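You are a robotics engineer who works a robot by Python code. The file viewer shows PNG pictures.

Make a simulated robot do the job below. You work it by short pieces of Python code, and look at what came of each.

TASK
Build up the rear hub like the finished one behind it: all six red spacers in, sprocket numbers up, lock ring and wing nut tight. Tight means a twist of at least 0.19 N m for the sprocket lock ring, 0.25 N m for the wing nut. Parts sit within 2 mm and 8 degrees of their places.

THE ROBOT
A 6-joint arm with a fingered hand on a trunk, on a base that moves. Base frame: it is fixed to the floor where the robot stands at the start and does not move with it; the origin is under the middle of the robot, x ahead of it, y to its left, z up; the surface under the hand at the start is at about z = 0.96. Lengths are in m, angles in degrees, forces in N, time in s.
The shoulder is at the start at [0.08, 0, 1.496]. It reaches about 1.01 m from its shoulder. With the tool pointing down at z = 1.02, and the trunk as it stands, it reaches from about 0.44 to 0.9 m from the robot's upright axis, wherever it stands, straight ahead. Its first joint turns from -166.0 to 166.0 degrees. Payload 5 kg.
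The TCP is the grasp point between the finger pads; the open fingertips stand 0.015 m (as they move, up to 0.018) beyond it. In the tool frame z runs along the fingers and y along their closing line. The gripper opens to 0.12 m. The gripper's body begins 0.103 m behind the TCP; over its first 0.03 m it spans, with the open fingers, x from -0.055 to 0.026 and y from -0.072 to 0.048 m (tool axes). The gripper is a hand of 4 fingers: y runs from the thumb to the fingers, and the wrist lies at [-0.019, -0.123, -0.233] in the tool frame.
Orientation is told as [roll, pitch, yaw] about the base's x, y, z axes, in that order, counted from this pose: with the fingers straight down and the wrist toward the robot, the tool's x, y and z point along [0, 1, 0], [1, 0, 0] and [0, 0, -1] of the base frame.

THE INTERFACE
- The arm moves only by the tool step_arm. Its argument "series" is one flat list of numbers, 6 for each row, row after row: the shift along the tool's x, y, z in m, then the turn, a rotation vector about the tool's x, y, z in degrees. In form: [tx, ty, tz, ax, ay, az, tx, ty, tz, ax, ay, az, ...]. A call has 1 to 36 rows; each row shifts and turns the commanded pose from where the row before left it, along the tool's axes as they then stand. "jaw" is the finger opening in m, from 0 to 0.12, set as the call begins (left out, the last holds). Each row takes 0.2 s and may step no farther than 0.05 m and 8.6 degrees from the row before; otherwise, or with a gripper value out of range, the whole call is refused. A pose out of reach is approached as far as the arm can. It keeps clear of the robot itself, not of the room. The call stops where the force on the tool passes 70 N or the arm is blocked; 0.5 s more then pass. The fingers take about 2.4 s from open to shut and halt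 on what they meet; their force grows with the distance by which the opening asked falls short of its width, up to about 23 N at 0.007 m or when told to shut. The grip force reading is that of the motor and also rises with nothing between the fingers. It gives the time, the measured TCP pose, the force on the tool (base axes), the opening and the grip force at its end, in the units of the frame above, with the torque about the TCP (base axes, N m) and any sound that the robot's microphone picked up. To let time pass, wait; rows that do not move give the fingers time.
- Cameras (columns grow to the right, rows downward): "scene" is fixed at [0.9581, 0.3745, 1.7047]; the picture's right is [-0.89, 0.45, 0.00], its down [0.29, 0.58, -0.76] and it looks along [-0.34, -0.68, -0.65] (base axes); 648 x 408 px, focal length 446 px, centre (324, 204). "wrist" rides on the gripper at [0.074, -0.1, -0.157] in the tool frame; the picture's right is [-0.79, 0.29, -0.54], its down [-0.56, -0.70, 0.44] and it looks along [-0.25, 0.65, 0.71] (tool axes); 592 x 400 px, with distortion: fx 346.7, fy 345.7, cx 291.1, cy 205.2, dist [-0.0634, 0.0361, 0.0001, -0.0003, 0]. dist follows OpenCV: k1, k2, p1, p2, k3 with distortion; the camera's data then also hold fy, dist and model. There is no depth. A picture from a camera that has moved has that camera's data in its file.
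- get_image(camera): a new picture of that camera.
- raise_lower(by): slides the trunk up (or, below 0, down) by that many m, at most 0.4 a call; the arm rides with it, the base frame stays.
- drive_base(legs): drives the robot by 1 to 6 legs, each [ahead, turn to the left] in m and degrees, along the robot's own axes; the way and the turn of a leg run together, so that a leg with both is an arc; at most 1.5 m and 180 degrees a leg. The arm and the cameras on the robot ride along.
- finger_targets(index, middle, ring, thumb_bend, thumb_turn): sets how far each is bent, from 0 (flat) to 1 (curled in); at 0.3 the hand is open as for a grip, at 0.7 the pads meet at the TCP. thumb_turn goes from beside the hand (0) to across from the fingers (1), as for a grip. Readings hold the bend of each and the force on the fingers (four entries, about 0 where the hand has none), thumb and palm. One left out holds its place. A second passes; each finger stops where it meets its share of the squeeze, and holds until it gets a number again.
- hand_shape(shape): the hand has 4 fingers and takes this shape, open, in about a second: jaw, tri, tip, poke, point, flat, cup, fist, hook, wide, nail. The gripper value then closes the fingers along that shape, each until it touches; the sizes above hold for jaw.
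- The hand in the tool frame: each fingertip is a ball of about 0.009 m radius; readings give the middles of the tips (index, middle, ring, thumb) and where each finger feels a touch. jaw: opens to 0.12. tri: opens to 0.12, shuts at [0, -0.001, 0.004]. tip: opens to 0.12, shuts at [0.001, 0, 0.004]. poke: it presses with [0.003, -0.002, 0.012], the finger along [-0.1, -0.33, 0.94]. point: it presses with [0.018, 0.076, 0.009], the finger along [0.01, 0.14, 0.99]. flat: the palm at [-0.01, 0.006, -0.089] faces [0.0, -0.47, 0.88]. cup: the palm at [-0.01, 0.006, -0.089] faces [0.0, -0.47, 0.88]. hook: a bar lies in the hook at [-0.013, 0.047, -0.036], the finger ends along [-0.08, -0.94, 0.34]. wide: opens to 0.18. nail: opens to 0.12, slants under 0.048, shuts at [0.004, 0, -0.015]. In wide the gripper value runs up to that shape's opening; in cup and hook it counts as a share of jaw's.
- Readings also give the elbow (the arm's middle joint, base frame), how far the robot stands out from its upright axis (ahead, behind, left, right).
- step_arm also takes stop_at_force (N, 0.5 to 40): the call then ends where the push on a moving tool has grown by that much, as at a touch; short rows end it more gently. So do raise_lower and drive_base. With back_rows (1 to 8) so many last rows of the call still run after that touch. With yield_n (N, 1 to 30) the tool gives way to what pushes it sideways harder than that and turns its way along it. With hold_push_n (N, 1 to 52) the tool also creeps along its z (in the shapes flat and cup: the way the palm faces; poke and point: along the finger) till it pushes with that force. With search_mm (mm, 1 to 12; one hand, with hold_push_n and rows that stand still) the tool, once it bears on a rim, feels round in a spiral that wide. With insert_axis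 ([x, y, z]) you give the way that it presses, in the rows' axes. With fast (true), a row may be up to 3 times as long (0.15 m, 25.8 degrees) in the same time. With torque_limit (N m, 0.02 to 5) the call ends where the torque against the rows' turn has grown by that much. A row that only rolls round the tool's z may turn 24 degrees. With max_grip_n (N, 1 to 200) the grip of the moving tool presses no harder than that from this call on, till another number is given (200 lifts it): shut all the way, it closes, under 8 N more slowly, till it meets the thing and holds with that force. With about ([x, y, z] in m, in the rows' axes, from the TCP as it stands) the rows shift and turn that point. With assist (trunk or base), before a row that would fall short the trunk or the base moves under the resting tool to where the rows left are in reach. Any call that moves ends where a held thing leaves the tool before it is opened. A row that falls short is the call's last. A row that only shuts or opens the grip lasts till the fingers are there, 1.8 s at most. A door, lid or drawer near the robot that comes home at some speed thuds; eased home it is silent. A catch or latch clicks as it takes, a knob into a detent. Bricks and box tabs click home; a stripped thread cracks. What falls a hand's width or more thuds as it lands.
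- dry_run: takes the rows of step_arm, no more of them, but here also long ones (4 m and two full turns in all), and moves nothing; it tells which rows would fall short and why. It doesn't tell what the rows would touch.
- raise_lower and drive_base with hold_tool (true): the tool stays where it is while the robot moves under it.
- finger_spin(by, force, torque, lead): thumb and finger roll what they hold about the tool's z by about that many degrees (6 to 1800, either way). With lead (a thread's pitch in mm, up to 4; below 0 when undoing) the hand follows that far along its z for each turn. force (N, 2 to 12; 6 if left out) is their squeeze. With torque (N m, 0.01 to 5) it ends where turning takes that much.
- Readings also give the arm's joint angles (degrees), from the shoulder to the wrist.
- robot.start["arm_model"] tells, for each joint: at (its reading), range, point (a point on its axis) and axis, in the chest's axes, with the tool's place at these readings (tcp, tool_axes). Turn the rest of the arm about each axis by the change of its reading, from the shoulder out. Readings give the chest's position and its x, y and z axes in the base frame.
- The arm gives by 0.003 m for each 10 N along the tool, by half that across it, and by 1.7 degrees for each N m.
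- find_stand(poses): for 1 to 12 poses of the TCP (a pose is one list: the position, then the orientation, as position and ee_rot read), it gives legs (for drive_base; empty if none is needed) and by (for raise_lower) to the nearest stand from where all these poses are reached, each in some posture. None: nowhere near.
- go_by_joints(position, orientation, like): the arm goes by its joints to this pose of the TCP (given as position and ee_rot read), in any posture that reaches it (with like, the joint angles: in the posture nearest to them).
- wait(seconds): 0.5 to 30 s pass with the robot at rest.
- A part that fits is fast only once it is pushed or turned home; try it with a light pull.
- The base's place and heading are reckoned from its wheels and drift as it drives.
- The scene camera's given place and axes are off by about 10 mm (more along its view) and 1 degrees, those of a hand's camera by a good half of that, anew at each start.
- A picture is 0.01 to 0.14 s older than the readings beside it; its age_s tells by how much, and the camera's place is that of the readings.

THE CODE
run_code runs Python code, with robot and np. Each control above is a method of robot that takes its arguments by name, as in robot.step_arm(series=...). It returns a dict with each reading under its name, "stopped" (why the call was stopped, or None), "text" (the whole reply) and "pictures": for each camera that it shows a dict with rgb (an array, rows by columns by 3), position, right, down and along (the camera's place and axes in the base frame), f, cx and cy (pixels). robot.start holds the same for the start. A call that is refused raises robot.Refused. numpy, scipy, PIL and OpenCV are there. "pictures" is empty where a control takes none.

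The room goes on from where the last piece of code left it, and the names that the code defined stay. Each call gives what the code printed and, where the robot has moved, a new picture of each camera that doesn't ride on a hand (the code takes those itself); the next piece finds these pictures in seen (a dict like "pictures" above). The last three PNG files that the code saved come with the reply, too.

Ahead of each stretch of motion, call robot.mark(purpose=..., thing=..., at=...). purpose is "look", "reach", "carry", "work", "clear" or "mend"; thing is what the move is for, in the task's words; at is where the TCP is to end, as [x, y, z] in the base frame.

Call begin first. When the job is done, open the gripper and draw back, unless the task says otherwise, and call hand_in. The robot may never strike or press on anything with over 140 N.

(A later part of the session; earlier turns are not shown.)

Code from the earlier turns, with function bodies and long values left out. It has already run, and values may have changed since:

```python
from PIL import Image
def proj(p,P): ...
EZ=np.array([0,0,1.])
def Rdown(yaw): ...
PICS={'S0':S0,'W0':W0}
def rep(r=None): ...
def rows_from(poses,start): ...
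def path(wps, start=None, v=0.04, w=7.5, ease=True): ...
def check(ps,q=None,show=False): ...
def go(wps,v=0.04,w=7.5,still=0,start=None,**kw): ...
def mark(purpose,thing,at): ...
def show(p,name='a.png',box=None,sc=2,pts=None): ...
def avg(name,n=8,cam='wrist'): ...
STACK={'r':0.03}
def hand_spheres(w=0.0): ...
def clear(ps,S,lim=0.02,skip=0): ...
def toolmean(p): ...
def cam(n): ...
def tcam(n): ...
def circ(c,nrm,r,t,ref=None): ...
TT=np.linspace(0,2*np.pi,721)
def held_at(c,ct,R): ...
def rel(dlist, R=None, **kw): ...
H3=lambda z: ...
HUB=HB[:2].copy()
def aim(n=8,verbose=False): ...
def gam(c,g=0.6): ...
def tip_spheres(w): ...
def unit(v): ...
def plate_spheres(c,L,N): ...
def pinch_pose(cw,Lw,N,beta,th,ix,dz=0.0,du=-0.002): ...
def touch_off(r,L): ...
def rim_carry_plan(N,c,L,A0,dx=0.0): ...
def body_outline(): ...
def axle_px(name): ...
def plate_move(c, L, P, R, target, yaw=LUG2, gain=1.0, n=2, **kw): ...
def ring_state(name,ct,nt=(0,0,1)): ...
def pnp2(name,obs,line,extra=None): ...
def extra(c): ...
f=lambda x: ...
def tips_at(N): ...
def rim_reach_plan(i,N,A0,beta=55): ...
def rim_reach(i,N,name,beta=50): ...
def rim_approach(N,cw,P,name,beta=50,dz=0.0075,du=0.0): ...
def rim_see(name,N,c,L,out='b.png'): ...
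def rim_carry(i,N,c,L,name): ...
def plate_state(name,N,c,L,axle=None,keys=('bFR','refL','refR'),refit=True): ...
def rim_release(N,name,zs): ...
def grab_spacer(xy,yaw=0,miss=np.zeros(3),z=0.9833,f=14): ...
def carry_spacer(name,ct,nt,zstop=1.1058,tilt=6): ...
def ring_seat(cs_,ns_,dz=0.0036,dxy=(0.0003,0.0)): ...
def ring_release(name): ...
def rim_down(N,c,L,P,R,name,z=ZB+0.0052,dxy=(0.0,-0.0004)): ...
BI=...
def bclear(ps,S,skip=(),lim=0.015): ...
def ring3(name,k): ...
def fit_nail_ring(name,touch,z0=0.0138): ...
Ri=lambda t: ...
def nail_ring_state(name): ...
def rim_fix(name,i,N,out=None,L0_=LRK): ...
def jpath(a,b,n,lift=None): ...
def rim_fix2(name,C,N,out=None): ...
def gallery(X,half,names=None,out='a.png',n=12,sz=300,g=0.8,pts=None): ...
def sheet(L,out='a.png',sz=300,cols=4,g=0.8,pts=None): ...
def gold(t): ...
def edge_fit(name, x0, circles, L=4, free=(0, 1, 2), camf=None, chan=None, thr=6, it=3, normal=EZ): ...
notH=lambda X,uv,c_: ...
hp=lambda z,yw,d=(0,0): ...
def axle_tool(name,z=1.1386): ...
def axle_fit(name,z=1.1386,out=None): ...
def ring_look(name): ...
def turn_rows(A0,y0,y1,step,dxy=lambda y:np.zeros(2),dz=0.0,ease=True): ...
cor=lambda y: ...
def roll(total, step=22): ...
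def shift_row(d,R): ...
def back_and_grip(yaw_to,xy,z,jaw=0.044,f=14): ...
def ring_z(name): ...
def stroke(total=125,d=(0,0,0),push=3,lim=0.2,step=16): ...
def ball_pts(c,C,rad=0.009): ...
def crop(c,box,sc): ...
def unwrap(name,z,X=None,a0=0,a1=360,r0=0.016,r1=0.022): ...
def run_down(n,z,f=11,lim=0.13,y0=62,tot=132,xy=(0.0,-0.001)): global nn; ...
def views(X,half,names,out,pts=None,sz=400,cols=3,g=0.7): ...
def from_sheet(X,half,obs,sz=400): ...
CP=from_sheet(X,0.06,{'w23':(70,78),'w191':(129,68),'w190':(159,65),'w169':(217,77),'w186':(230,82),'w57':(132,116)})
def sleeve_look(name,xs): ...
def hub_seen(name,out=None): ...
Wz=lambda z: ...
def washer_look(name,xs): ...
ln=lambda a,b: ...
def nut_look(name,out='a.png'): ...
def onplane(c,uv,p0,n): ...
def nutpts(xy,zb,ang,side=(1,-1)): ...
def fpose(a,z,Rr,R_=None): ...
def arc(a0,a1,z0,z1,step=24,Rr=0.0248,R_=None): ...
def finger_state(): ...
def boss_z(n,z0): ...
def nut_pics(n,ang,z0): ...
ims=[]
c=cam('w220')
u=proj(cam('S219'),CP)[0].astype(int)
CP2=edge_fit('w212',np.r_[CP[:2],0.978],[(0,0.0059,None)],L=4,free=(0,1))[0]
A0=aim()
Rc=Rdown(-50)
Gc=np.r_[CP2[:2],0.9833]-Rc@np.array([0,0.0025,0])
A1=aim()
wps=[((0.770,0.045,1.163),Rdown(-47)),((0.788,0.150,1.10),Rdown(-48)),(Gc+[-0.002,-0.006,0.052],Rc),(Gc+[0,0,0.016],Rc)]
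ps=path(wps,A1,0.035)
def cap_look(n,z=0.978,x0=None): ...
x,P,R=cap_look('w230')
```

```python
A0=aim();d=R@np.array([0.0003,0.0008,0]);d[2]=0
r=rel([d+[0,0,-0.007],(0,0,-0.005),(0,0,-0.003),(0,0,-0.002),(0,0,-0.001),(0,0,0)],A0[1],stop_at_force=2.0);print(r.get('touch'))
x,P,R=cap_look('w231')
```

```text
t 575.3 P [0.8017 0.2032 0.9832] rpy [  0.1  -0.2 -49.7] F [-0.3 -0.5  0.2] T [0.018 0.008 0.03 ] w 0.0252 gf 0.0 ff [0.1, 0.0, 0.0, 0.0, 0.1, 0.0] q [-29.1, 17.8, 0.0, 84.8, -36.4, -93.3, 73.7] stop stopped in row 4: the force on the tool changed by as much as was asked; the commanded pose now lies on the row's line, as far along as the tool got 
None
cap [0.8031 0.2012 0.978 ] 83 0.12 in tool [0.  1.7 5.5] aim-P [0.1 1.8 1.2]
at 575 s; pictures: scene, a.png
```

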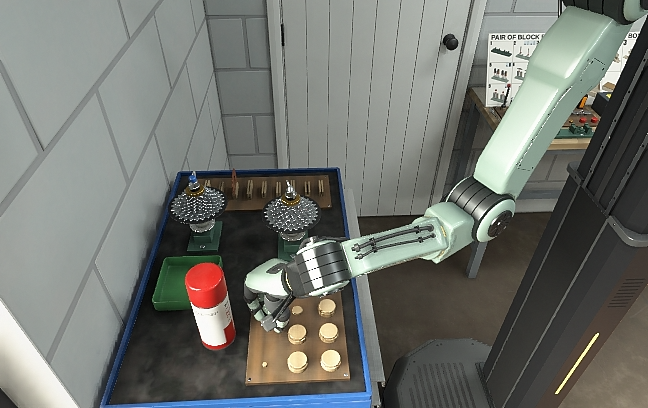

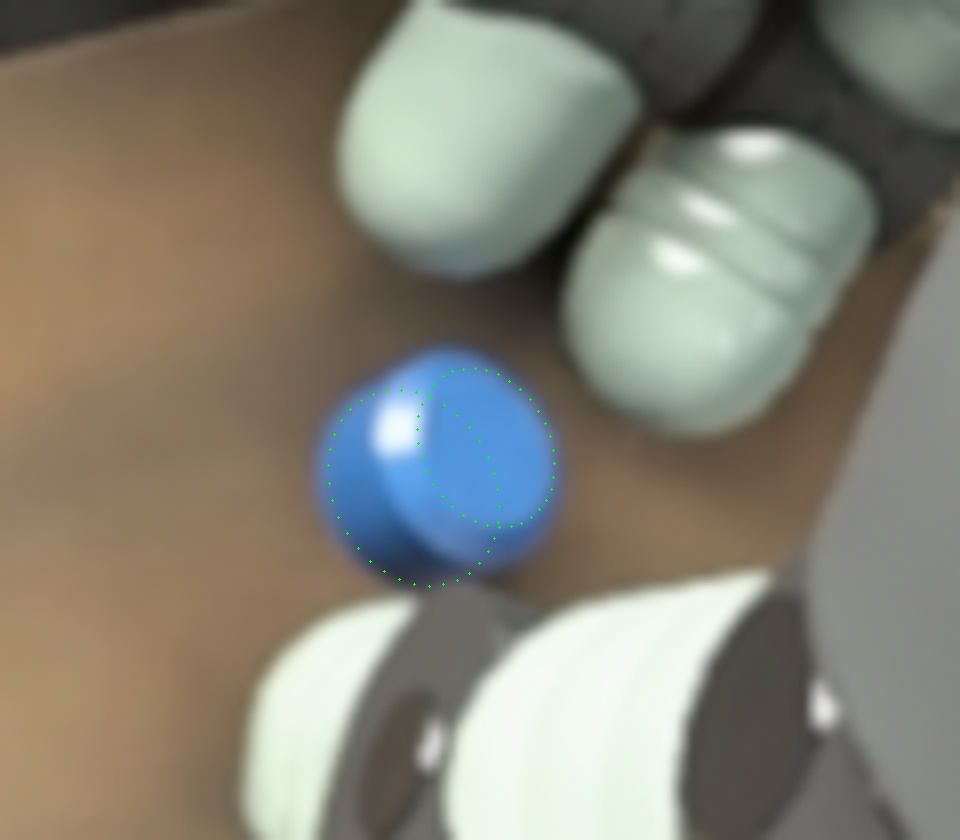

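```python
r=rep(robot.step_arm(series=[0.]*36,jaw=0.0,max_grip_n=8));print(r.get('touch'),r['fingertips'])
x,P,R=cap_look('w232',x0=x)
```

```text
t 577.3 P [0.8036 0.2039 0.9844] rpy [  0.1  -0.1 -50.2] F [-1.3 -1.   2.6] T [-0.034 -0.048 -0.02 ] w 0.0018 gf 4.9 ff [3.3, 3.3, 0.0, 0.0, 5.0, 0.0] q [-29.2, 18.0, 0.0, 84.6, -36.5, -93.7, 74.1] stop None 
[[0.0072, 0.0073, 0.0093], [-0.0055, 0.007, 0.01], None, [-0.0006, -0.0047, 0.0087]] [[0.0121, 0.0118, 0.0049], [-0.0115, 0.0101, 0.0055], [-0.0321, -0.0084, -0.0724], [0.0005, -0.0109, 0.0042]]
cap [0.8037 0.2014 0.978 ] 85 0.68 in tool [-0.1  1.6  6.4] aim-P [-0.9  1.2  0.1]
at 577 s; pictures: scene, a.png
```

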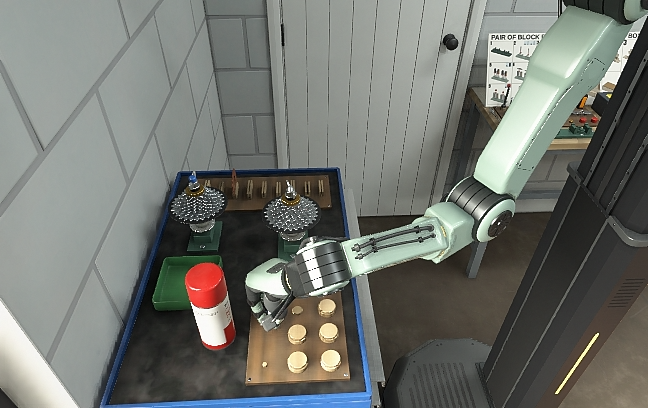

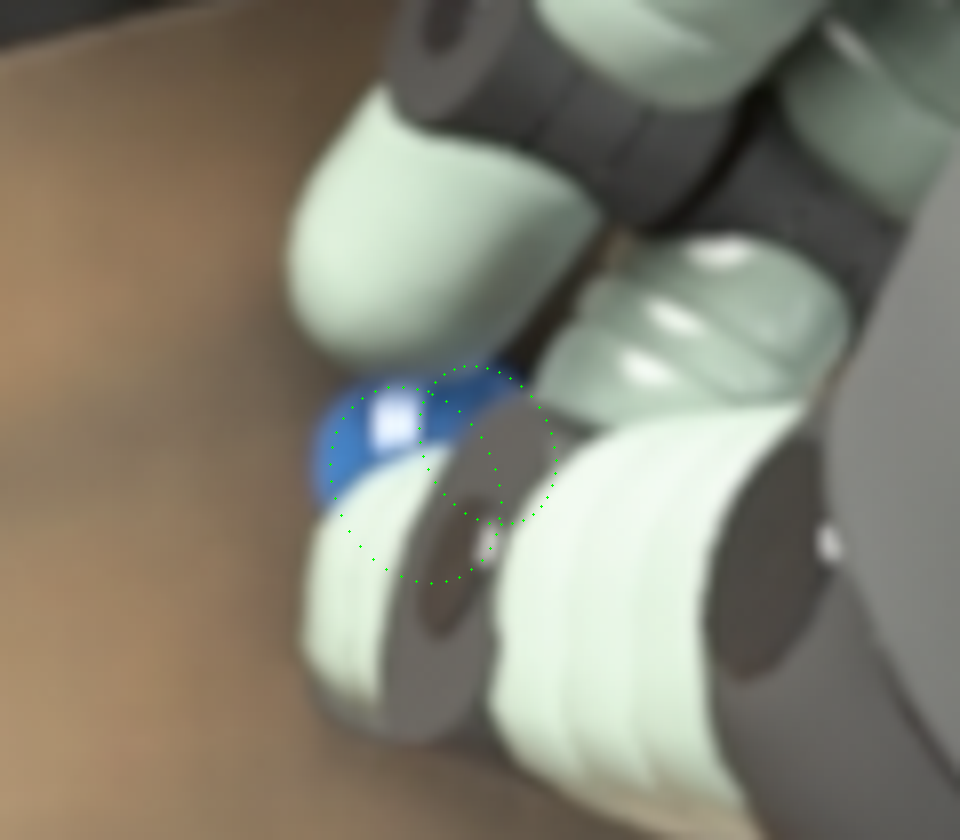

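```python
A0=aim();mark('carry','blue cap',H3(1.147))
r=rel([(0,0,0.003),(0,0,0.005),(0,0,0.006)],A0[1]);print(r.get('touch'),r['fingertips'])
avg('w233',8)
def cap_tool(names,cc,out='a.png'):
    ims=[]
    for n in names:
        c=tcam(n);u=proj(c,np.array([0.001,0.002,0.012]))[0].astype(int)
        show(gam(c,0.7),'t.png',(u[0]-35,u[1]-35,u[0]+35,u[1]+35),8,pts=np.r_[circ(cc,EZ,0.008,TT[::20]),circ(cc-[0,0,0.0065],EZ,0.008,TT[::20]),circ(cc-[0,0,0.0095],EZ,0.006,TT[::20])]);ims.append(np.array(Image.open('t.png')))
    Image.fromarray(np.hstack(ims)).save(out)
cC=np.array([0.0007,0.0026,0.0157]);cap_tool(('w231','w232','w233'),cC)
```

```text
t 578.5 P [0.802  0.2036 0.9946] rpy [  0.1  -0.1 -50.2] F [ 1.2  0.1 -0.3] T [ 0.    0.   -0.02] w 0.0012 gf 7.6 ff [0.0, 0.1, 0.1, 0.0, 0.0, 0.1] q [-29.3, 18.1, 0.0, 86.3, -36.6, -95.1, 73.1] stop stopped in row 3: the held thing left the tool; the commanded pose is now the measured one 
None [[0.0117, 0.0067, 0.0039], [-0.0113, 0.0067, 0.0033], [-0.033, -0.0056, -0.0766], [0.0009, -0.0046, 0.002]]
at 579 s; pictures: scene, t.png, a.png
```

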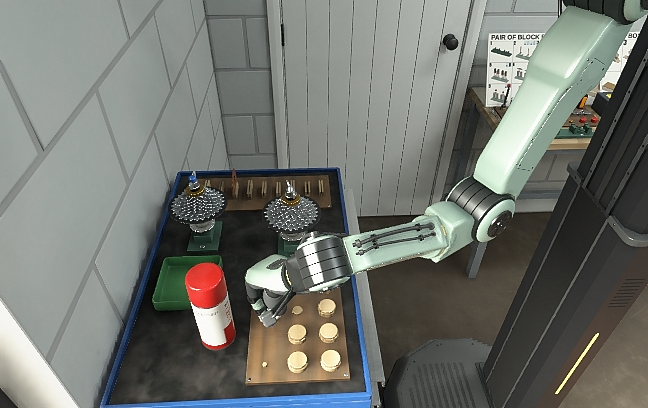

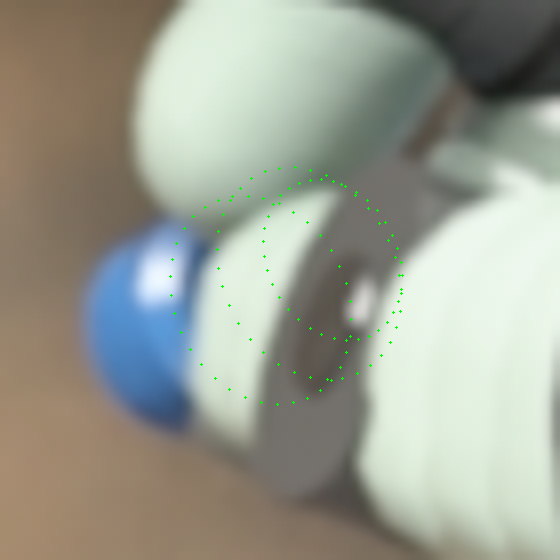

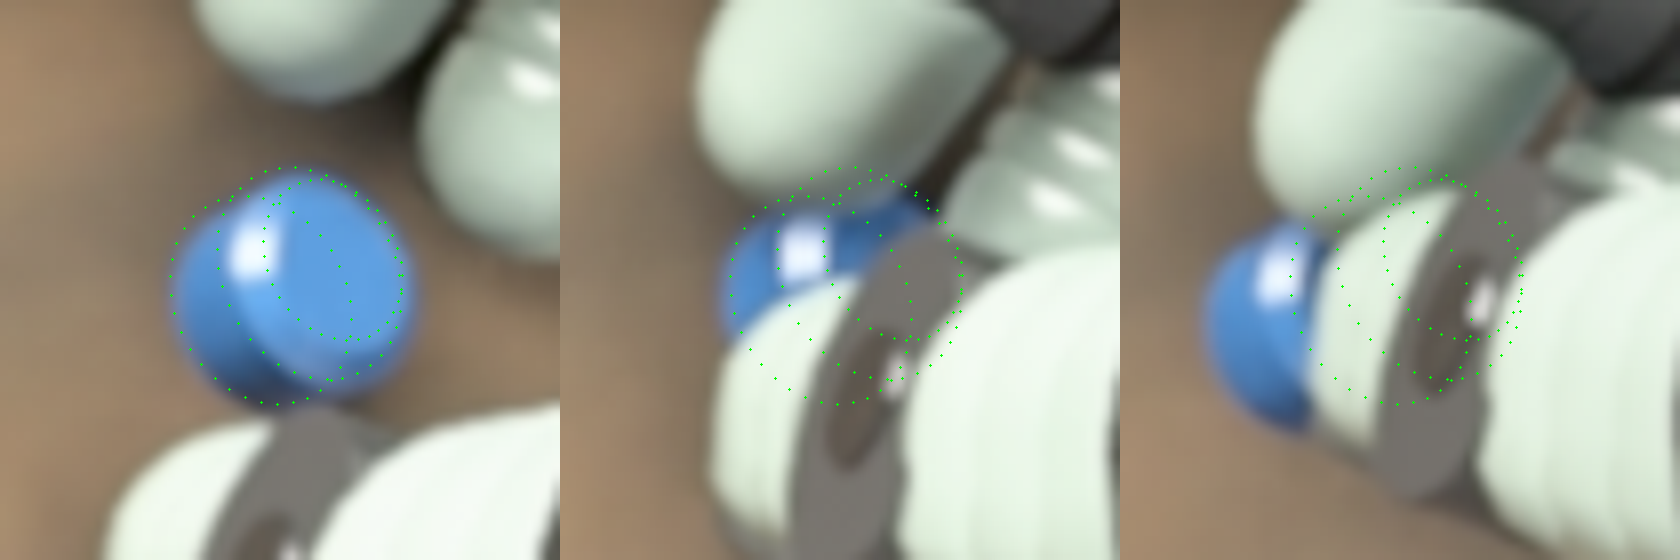

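```python
A0=aim();mark('mend','blue cap',np.r_[CP2[:2],0.985])
rel([(0,0,0.008),(0,0,0.008)],A0[1])
rep(robot.hand_shape(shape='nail'))
r=rep(robot.step_arm(series=[0.]*6,jaw=0.026));print(r['fingertips'],r['bend'])
x,P,R=cap_look('w234')
avg('S234',6,'scene');show(cam('S234'),'b.png',(235,280,305,345),12)
```

```text
t 579.3 P [0.8014 0.2034 1.0122] rpy [  0.1  -0.1 -50.2] F [-0.3 -0.7 -0.6] T [ 0.008 -0.018 -0.01 ] w 0.0008 gf 7.6 ff [0.0, 0.0, 0.1, 0.0, 0.1, 0.1] q [-29.2, 18.4, 0.0, 88.6, -36.8, -97.2, 71.5] stop None 
t 580.2 P [0.8018 0.2034 1.0121] rpy [  0.1  -0.1 -50.2] F [0.6 0.1 0.2] T [0. 0. 0.] w 0.1132 gf 0.0 ff [0.0, 0.0, 0.1, 0.0, 0.0, 0.1] q [-29.2, 18.4, 0.0, 88.6, -36.8, -97.2, 71.5] stop None 
t 583.0 P [0.8018 0.2034 1.012 ] rpy [  0.1  -0.1 -50.2] F [ 0.3 -0.6  0. ] T [-0.006 -0.036  0.   ] w 0.0259 gf 0.1 ff [0.1, 0.0, 0.0, 0.1, 0.0, 0.0] q [-29.2, 18.4, 0.0, 88.6, -36.8, -97.2, 71.5] stop None 
[[0.0043, 0.0204, -0.0161], [-0.0115, -0.0045, -0.0577], [-0.0338, -0.007, -0.067], [0.0026, -0.023, -0.0175]] [0.72, 0.94, 0.96, 0.48, 1.0]
cap [0.8046 0.202  0.978 ] 74 0.11 in tool [ 1.9  2.3 33.7] aim-P [-0.   1.7 -0.7]
at 583 s; pictures: scene, a.png, b.png
```

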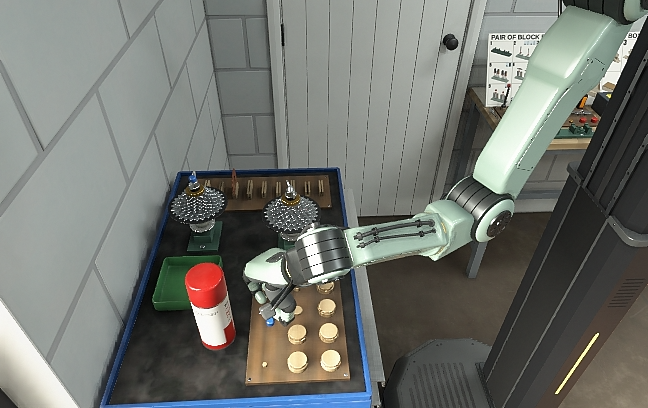

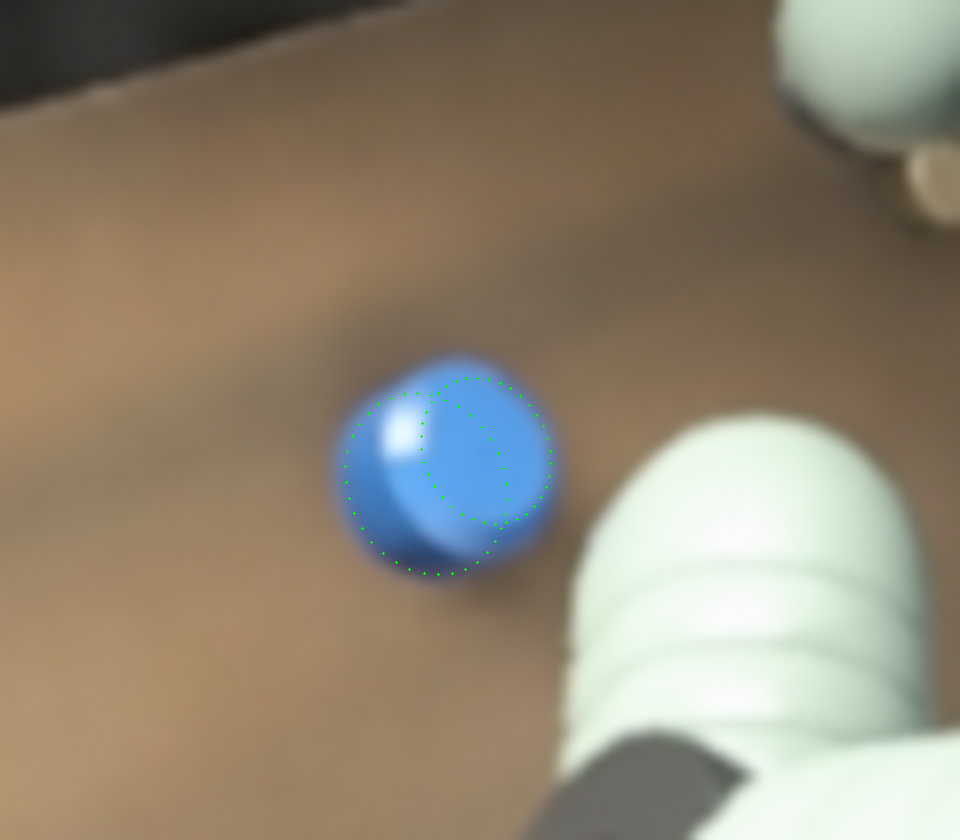

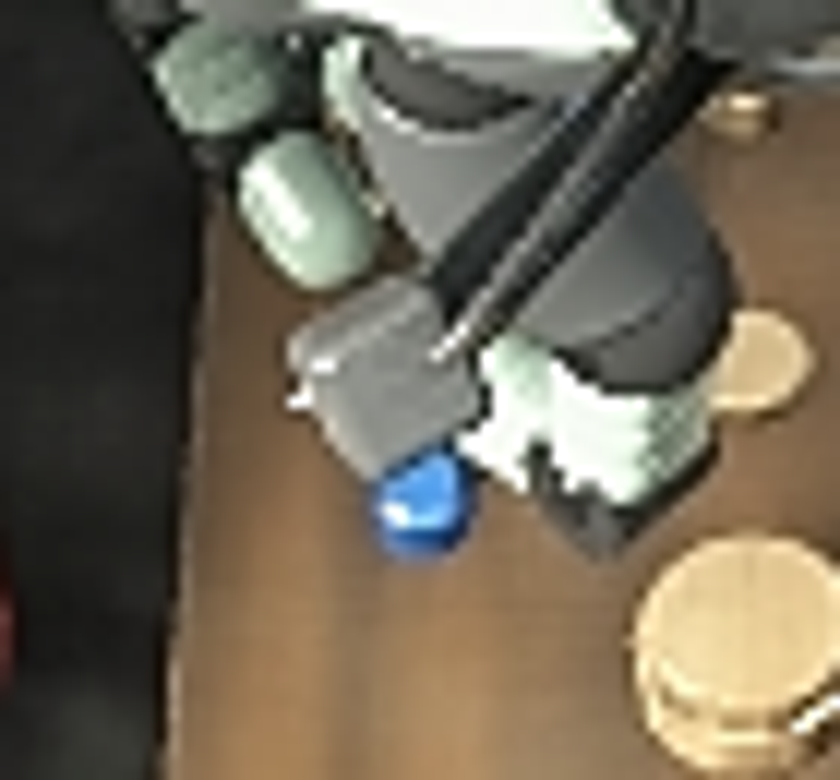

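```python
A0=aim();Rc=Rdown(-64);off=A0[0]-P;off[2]=0
Gn=np.r_[x[:2],0.967]-Rc@np.array([0.0036,-0.0005,0])+off*0.6
wps=[(Gn+[0,0,0.022],Rdown(-62)),(Gn,Rc)]
clear(path(wps,A0,0.012),tip_spheres(0.05),0.04)
r=go(wps,v=0.012,w=6,start=A0,stop_at_force=2.5);print(r.get('touch'),r['fingertips'])
x,P,R=cap_look('w235',x0=x)
avg('S235',6,'scene');show(cam('S235'),'b.png',(235,290,315,360),11)
```

```text
clear {'table': (-0.0145, 4), 'can': (0.0341, 0), 'board': (-0.0365, 4)}
rows 5 margin [135.  85.  61. 126.  15.  84.] err 0.0 maxstep [0. 1. 4. 0. 1. 6.] end [-29.  22.  76. -37. -98.  88.]
t 585.1 P [0.8001 0.1987 0.9678] rpy [ -0.1  -0.1 -64.1] F [-1.2 -0.8 -0.3] T [ 0.001  0.022 -0.03 ] w 0.0263 gf 0.0 ff [0.0, 0.0, 0.1, 0.0, 0.1, 0.0] q [-29.6, 21.9, 0.0, 75.9, -37.5, -98.6, 88.1] stop None 
None [[0.0042, 0.022, -0.0152], [-0.0109, -0.0051, -0.0548], [-0.0335, -0.0082, -0.0653], [0.0026, -0.023, -0.0175]]
cap [0.8041 0.2021 0.978 ] 84 0.24 in tool [  4.5  -2.2 -10.2] aim-P [ 0.6  2.5 -0.7]
at 585 s; pictures: scene, a.png, b.png
```

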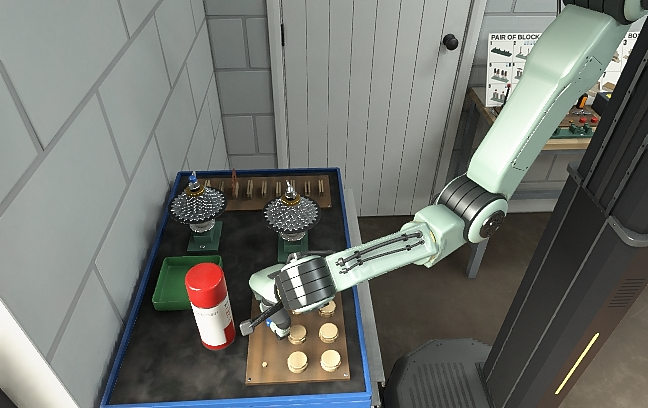

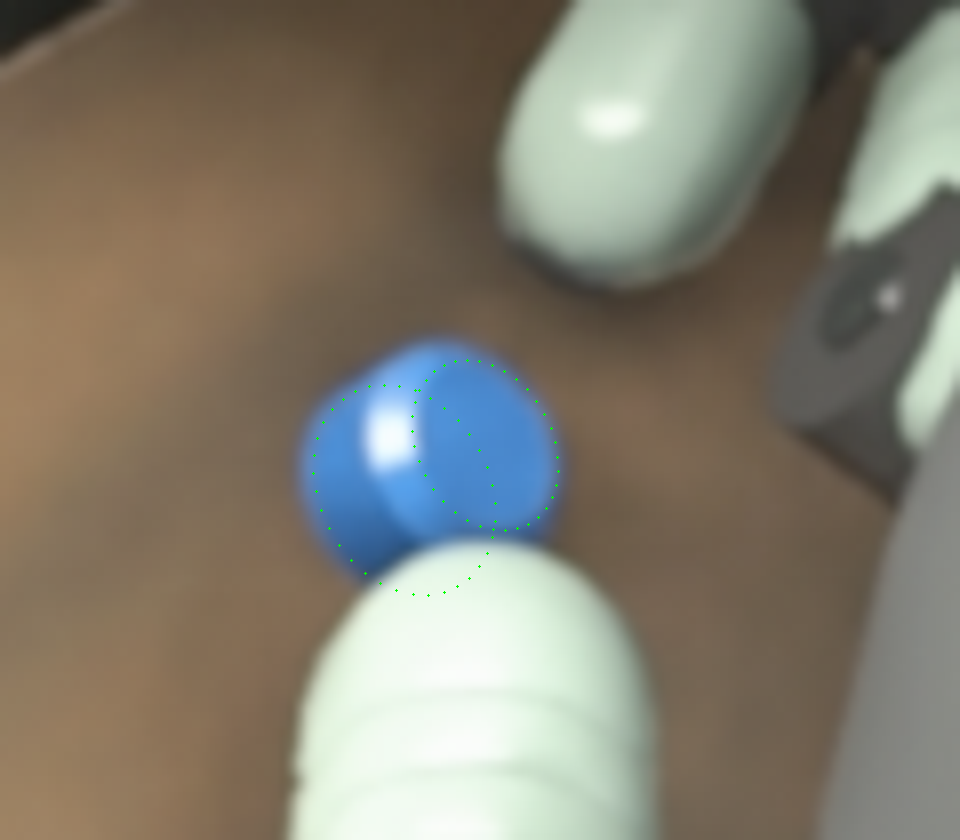

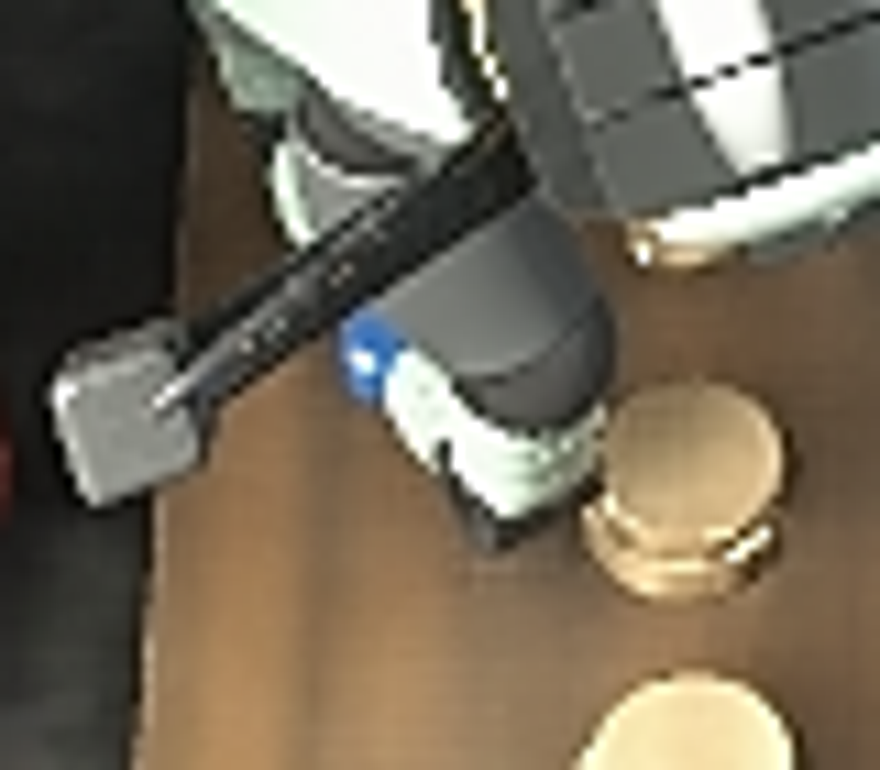

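```python
A0=aim();d=R@np.array([0.0006,-0.0005,0]);d[2]=0
r=rel([d+[0,0,-0.003],(0,0,-0.002),(0,0,-0.002),(0,0,-0.002),(0,0,0)],A0[1],stop_at_force=3.0);print(r.get('touch'),r['fingertips'])
x,P,R=cap_look('w236',x0=x)
```

```text
t 586.5 P [0.8026 0.2024 0.963 ] rpy [  0.   -0.1 -64. ] F [0.1 0.8 1.7] T [-0.082 -0.036  0.04 ] w 0.0263 gf 0.0 ff [1.6, 0.0, 0.1, 0.0, 0.1, 0.0] q [-29.8, 22.2, 0.0, 74.5, -37.4, -97.7, 89.0] stop stopped in row 5: the force on the tool changed by as much as was asked; the commanded pose now lies on the row's line, as far along as the tool got 
[[0.0082, 0.0167, -0.006], None, None, None] [[0.0042, 0.022, -0.0152], [-0.0109, -0.0051, -0.0548], [-0.0335, -0.0082, -0.0653], [0.0026, -0.023, -0.0175]]
cap [0.8041 0.2009 0.978 ] 78 0.11 in tool [  2.3   1.2 -15. ] aim-P [ 0.5  0.8 -1.7]
at 586 s; pictures: scene, a.png
```

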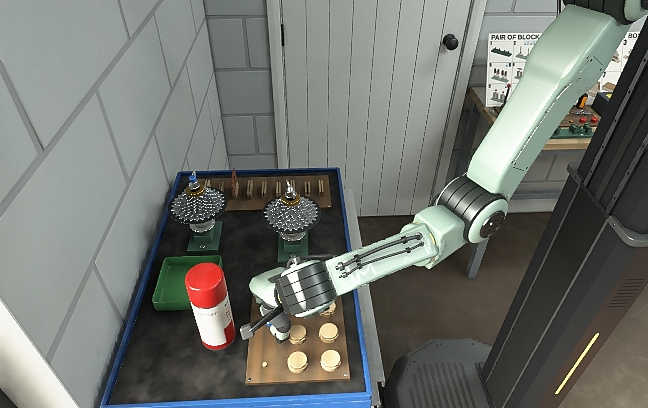

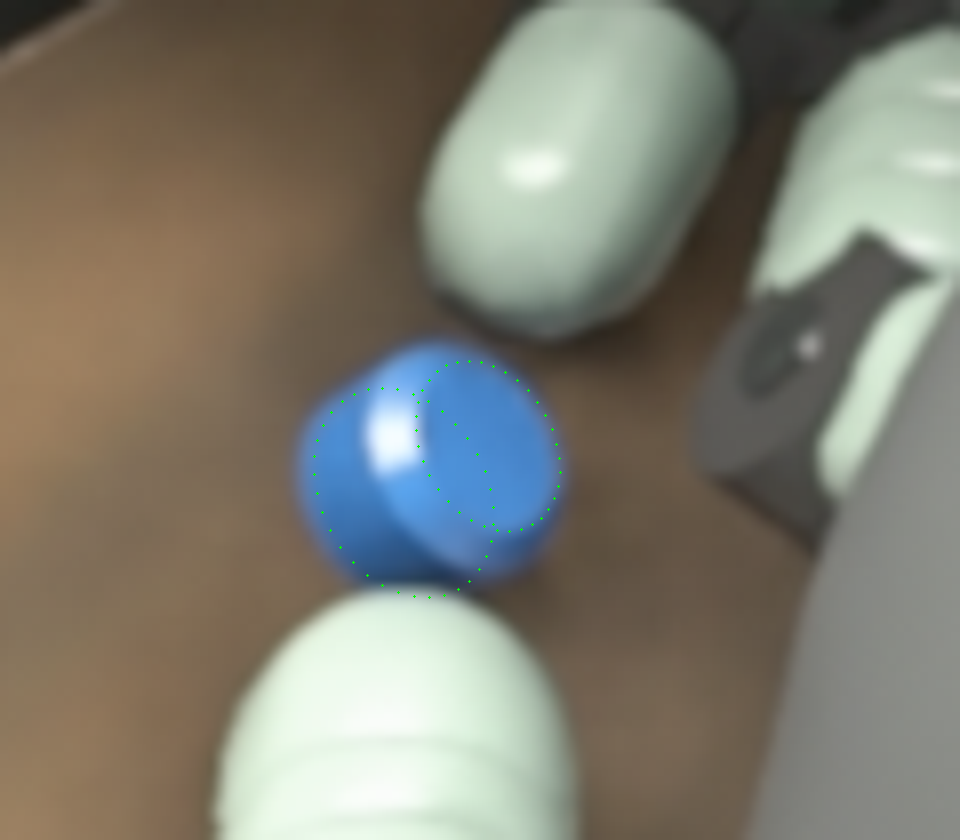

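```python
r=rep(robot.step_arm(series=[0.]*36,jaw=0.0,max_grip_n=5,hold_push_n=3));print(r.get('touch'),r['fingertips'])
x,P,R=cap_look('w237',x0=x)
```

```text
t 589.4 P [0.8028 0.2023 0.9614] rpy [  0.   -0.1 -64. ] F [-0.6 -0.7  3.4] T [-0.026  0.01   0.   ] w 0.012 gf 5.2 ff [6.0, 0.1, 0.1, 0.0, 4.0, 0.0] q [-29.7, 22.1, 0.0, 74.4, -37.4, -97.5, 89.1] stop None 
[[0.0057, 0.0102, -0.0116], None, None, [0.0029, -0.0092, -0.0154]] [[0.0042, 0.0131, -0.0161], [-0.0108, -0.0034, -0.0673], [-0.0332, -0.0061, -0.0763], [0.0034, -0.0168, -0.017]]
cap [0.8038 0.2035 0.978 ] 86 0.44 in tool [  3.   -1.3 -16.7] aim-P [ 0.3  0.8 -1.4]
at 589 s; pictures: scene, a.png
```

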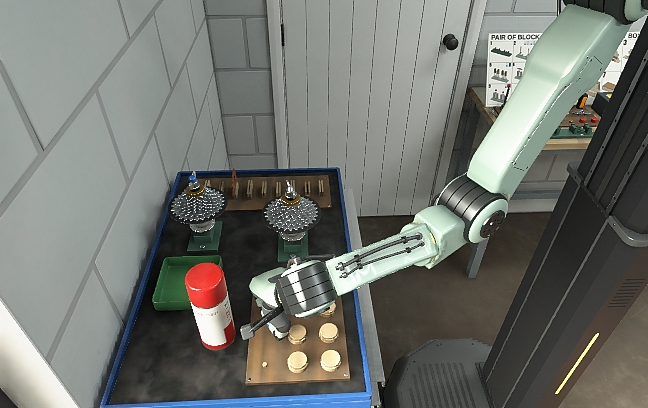

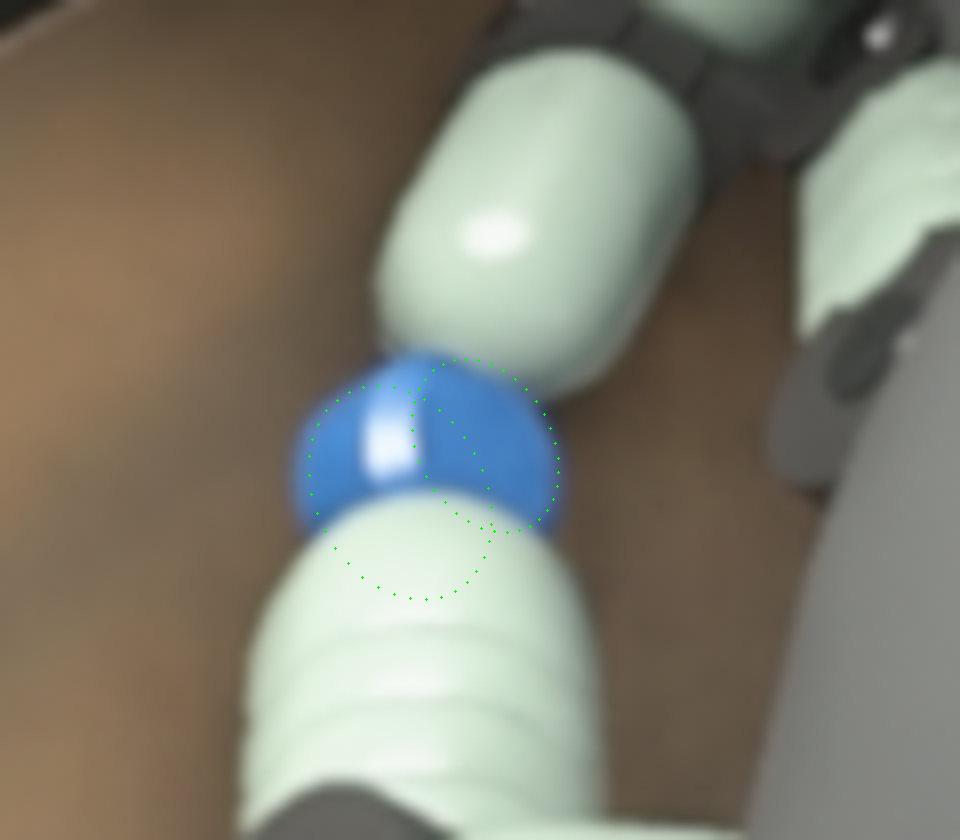

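```python
A0=aim();mark('carry','blue cap',H3(1.124))
r=rel([(0,0,0.005),(0,0,0.008),(0,0,0.008)],A0[1]);print(r.get('touch'),r['fingertips'])
avg('w238',8)
def cap_tool(names,cc,out='a.png',nz=(0,0,1)):
    ims=[];nz=np.array(nz,float)
    for n in names:
        c=tcam(n);u=proj(c,np.array([0.003,-0.001,-0.012]))[0].astype(int)
        show(gam(c,0.7),'t.png',(u[0]-35,u[1]-35,u[0]+35,u[1]+35),8,pts=np.r_[circ(cc,nz,0.008,TT[::20]),circ(cc-nz*0.0065,nz,0.008,TT[::20]),circ(cc-nz*0.0095,nz,0.006,TT[::20])]);ims.append(np.array(Image.open('t.png')))
    Image.fromarray(np.hstack(ims)).save(out)
cC=np.array([0.0035,-0.0013,-0.0072]);cap_tool(('w236','w237','w238'),cC)
```

```text
t 590.3 P [0.8012 0.2038 0.9823] rpy [ -0.1  -0.1 -64. ] F [ 0.5  0.6 -0.7] T [ 0.012 -0.027  0.   ] w 0.0117 gf 5.3 ff [2.9, 0.0, 0.0, 0.0, 3.0, 0.0] q [-29.9, 22.3, 0.0, 77.6, -37.7, -100.4, 87.1] stop None 
[[0.0037, 0.0062, -0.0139], None, None, [0.0036, -0.0086, -0.0145]] [[0.0046, 0.0137, -0.0151], [-0.0108, -0.0034, -0.0673], [-0.0332, -0.0061, -0.0763], [0.0034, -0.0168, -0.017]]
at 590 s; pictures: scene, t.png, a.png
```

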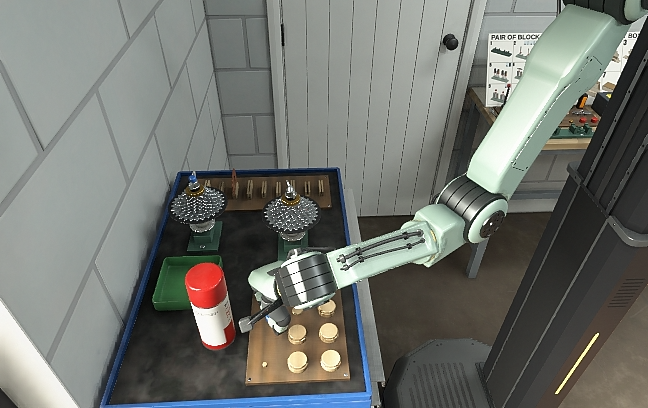

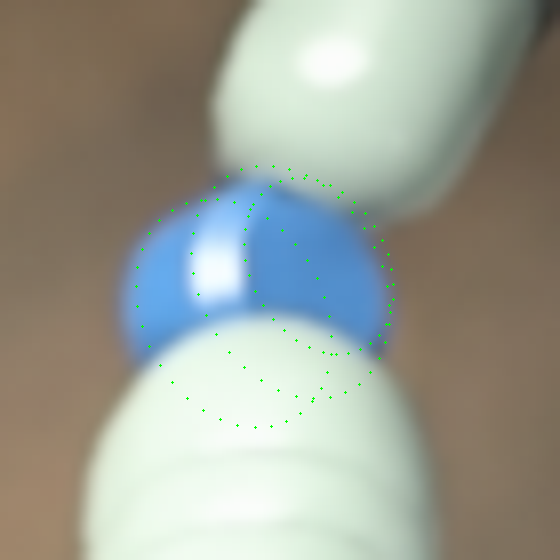

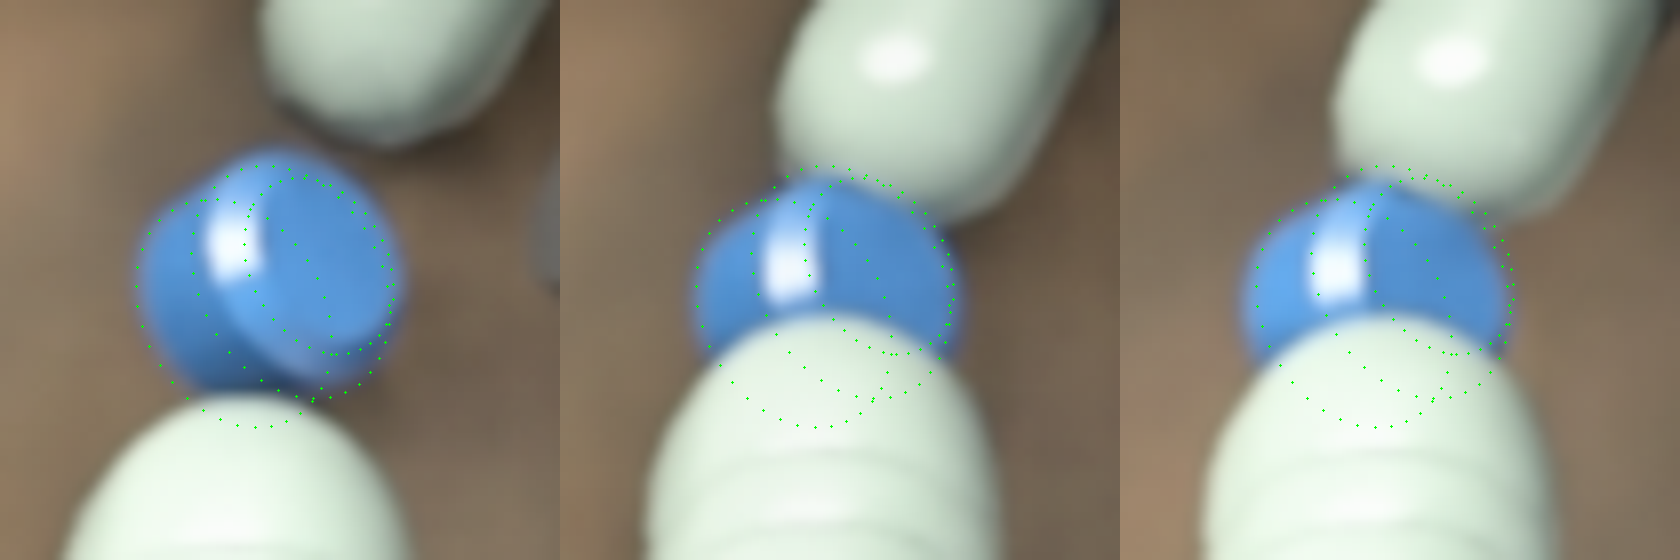

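```python
cC=np.array([0.0037,-0.0013,-0.0063]);A0=aim();Rh=Rdown(17);Ph,_=held_at(np.r_[HUB[:2]+[0.0002,-0.0006],1.1386+0.005],cC,Rh)
wps=[(A0[0]+[-0.003,-0.004,0.025],Rdown(-60)),((0.783,0.140,1.085),Rdown(-32)),((0.769,0.045,1.152),Rdown(2)),(Ph+[0.001,0.006,0.008],Rdown(15)),(Ph,Rh)]
ps=path(wps,A0,0.025,6.5);check(ps);clear(ps,tip_spheres(0.05)[np.r_[4:20,24:38]],0.035);clear(ps,np.array([[0.0037,y_,-0.016,0.010] for y_ in (-0.045,-0.02,0,0.02,0.04)]),0.02,skip=1)
mark('carry','blue cap',Ph-[0,0,0.013])
r=go(wps,v=0.025,w=6.5,start=A0);print(r.get('touch'),r['fingertips'])
def cap_over(n):
    avg(n,8);c=cam(n);hs=hub_seen(n);P,R=toolmean(PICS[n]);h=R.T@(np.r_[hs[:2],1.1386]-P)
    print('axle top - cap underside (tool)',((h-cC)*1000).round(1),'aim-P',((aim()[0]-P)*1000).round(1))
    u=proj(c,P+R@cC)[0].astype(int);show(gam(c,0.8),'b.png',(u[0]-70,u[1]-50,u[0]+40,u[1]+50),9,pts=np.r_[circ(P+R@cC,EZ,0.008,TT[::20]),circ(P+R@cC+[0,0,0.0095],EZ,0.006,TT[::20]),circ(np.r_[hs[:2],1.108],EZ,0.0195,TT[::15]),circ(np.r_[hs[:2],1.1386],EZ,0.004,TT[::20]),circ(np.r_[hs[:2],1.1285],EZ,0.0096,TT[::20])])
    avg('S'+n[1:],8,'scene');show(cam('S'+n[1:]),'c.png',(266,160,316,210),16);return R@(h-cC)
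e=cap_over('w239')
```

```text
rows 15 margin [135.  76.  21. 126.  14.  89.] err 0.0 maxstep [5. 2. 7. 7. 1. 9.] end [  17.   12.  121.   20. -100.  -24.]
clear {'table': (0.0138, 0), 'hub': (-0.0058, 13), 'board': (-0.0082, 0)}
clear {'hub': (0.0033, 14)}
rows 15 margin [135.  76.  21. 126.  14.  89.] err 0.0 maxstep [5. 2. 7. 7. 1. 9.] end [  17.   12.  121.   20. -100.  -24.]
t 593.6 P [ 0.7637 -0.0157  1.14  ] rpy [ 0.   0.  17.1] F [-0.4  0.  -0.3] T [0.005 0.013 0.01 ] w 0.0117 gf 5.1 ff [2.9, 0.1, 0.0, 0.0, 2.7, 0.0] q [16.3, 12.3, 0.0, 121.3, 19.8, -100.8, -23.8] stop None 
[[0.0042, 0.0058, -0.0133], None, None, [0.0046, -0.0091, -0.0125]] [[0.0046, 0.0137, -0.0151], [-0.0108, -0.0034, -0.0673], [-0.0332, -0.0061, -0.0763], [0.0034, -0.0168, -0.017]]
hub seen at [ 0.3 -0.9] 89 0.37
axle top - cap underside (tool) [-2.5 -0.   7.1] aim-P [ 0.6 -2.2 -2. ]
at 594 s; pictures: scene, b.png, c.png
```

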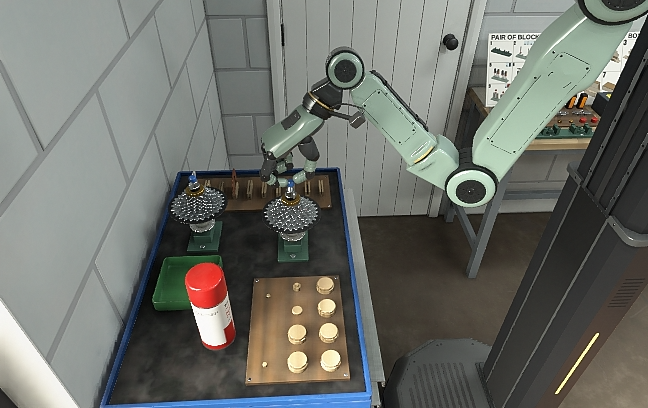

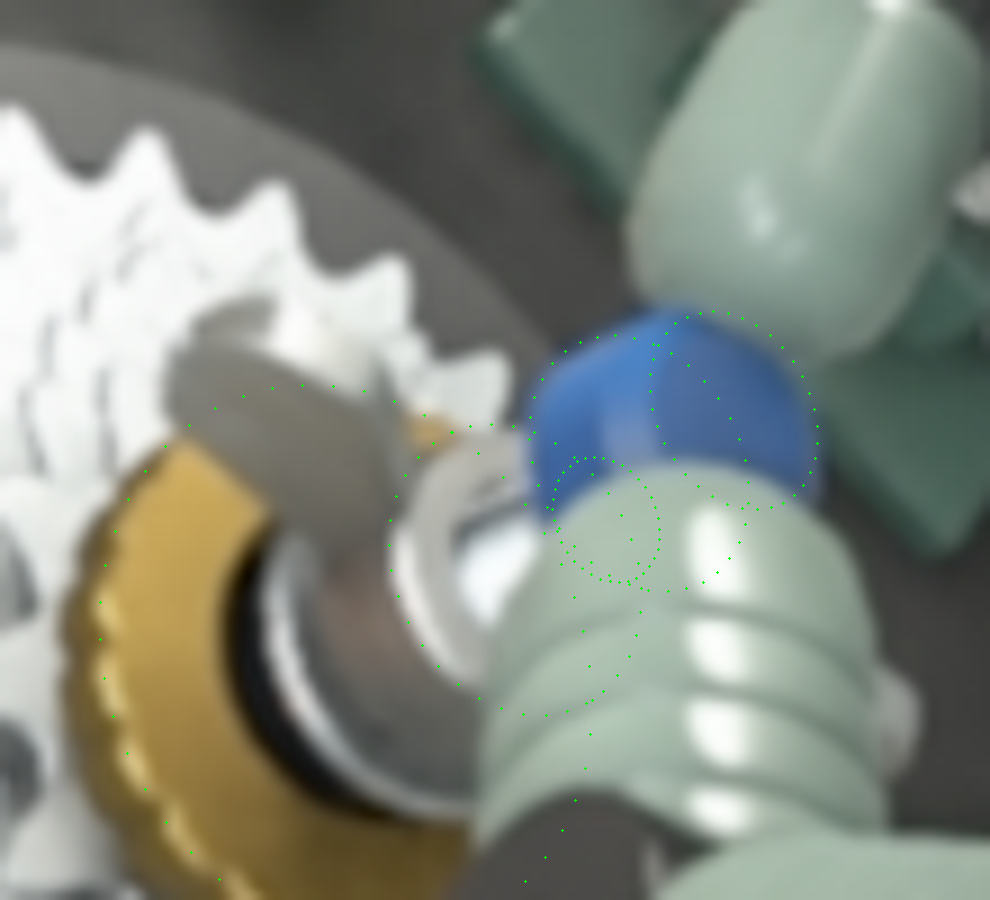

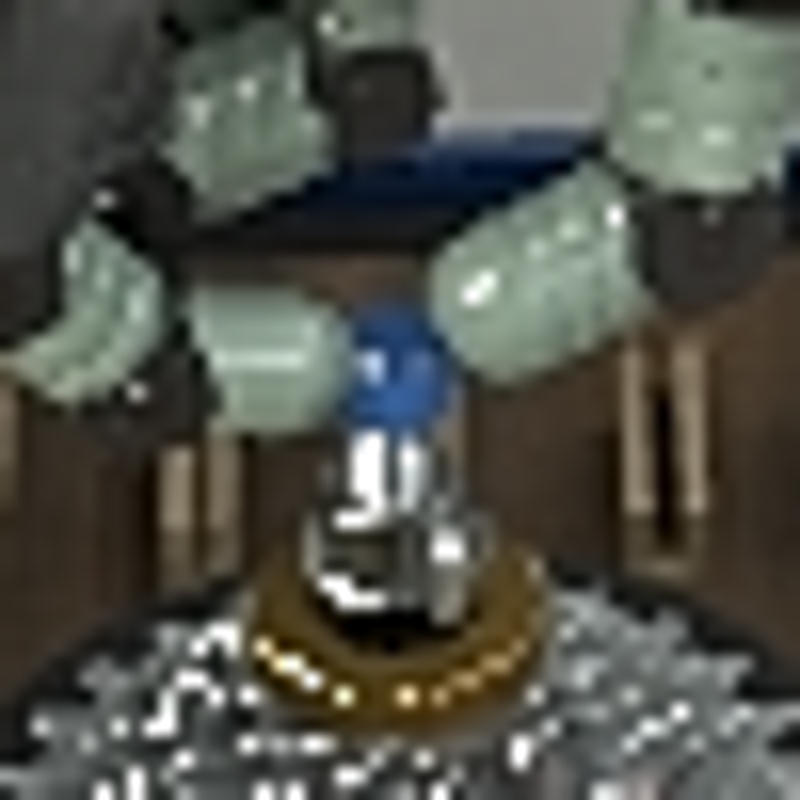

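```python
A0=aim();r=rel([(0,-0.0002,-0.0025),(0,0,-0.0015)],A0[1],stop_at_force=2.0)
e=cap_over('w240')
```

```text
t 594.3 P [ 0.7632 -0.0172  1.1344] rpy [ 0.1  0.1 17. ] F [ 0.6 -0.3 -0.7] T [0.   0.   0.01] w 0.0117 gf 4.4 ff [2.9, 0.1, 0.0, 0.1, 2.7, 0.0] q [16.4, 11.9, 0.0, 120.8, 19.7, -100.0, -24.1] stop None 
hub seen at [-0.3 -0.2] 78 0.33
axle top - cap underside (tool) [-0.9  0.4  1.9] aim-P [ 1.2 -1.5 -0.8]
at 594 s; pictures: scene, b.png, c.png
```

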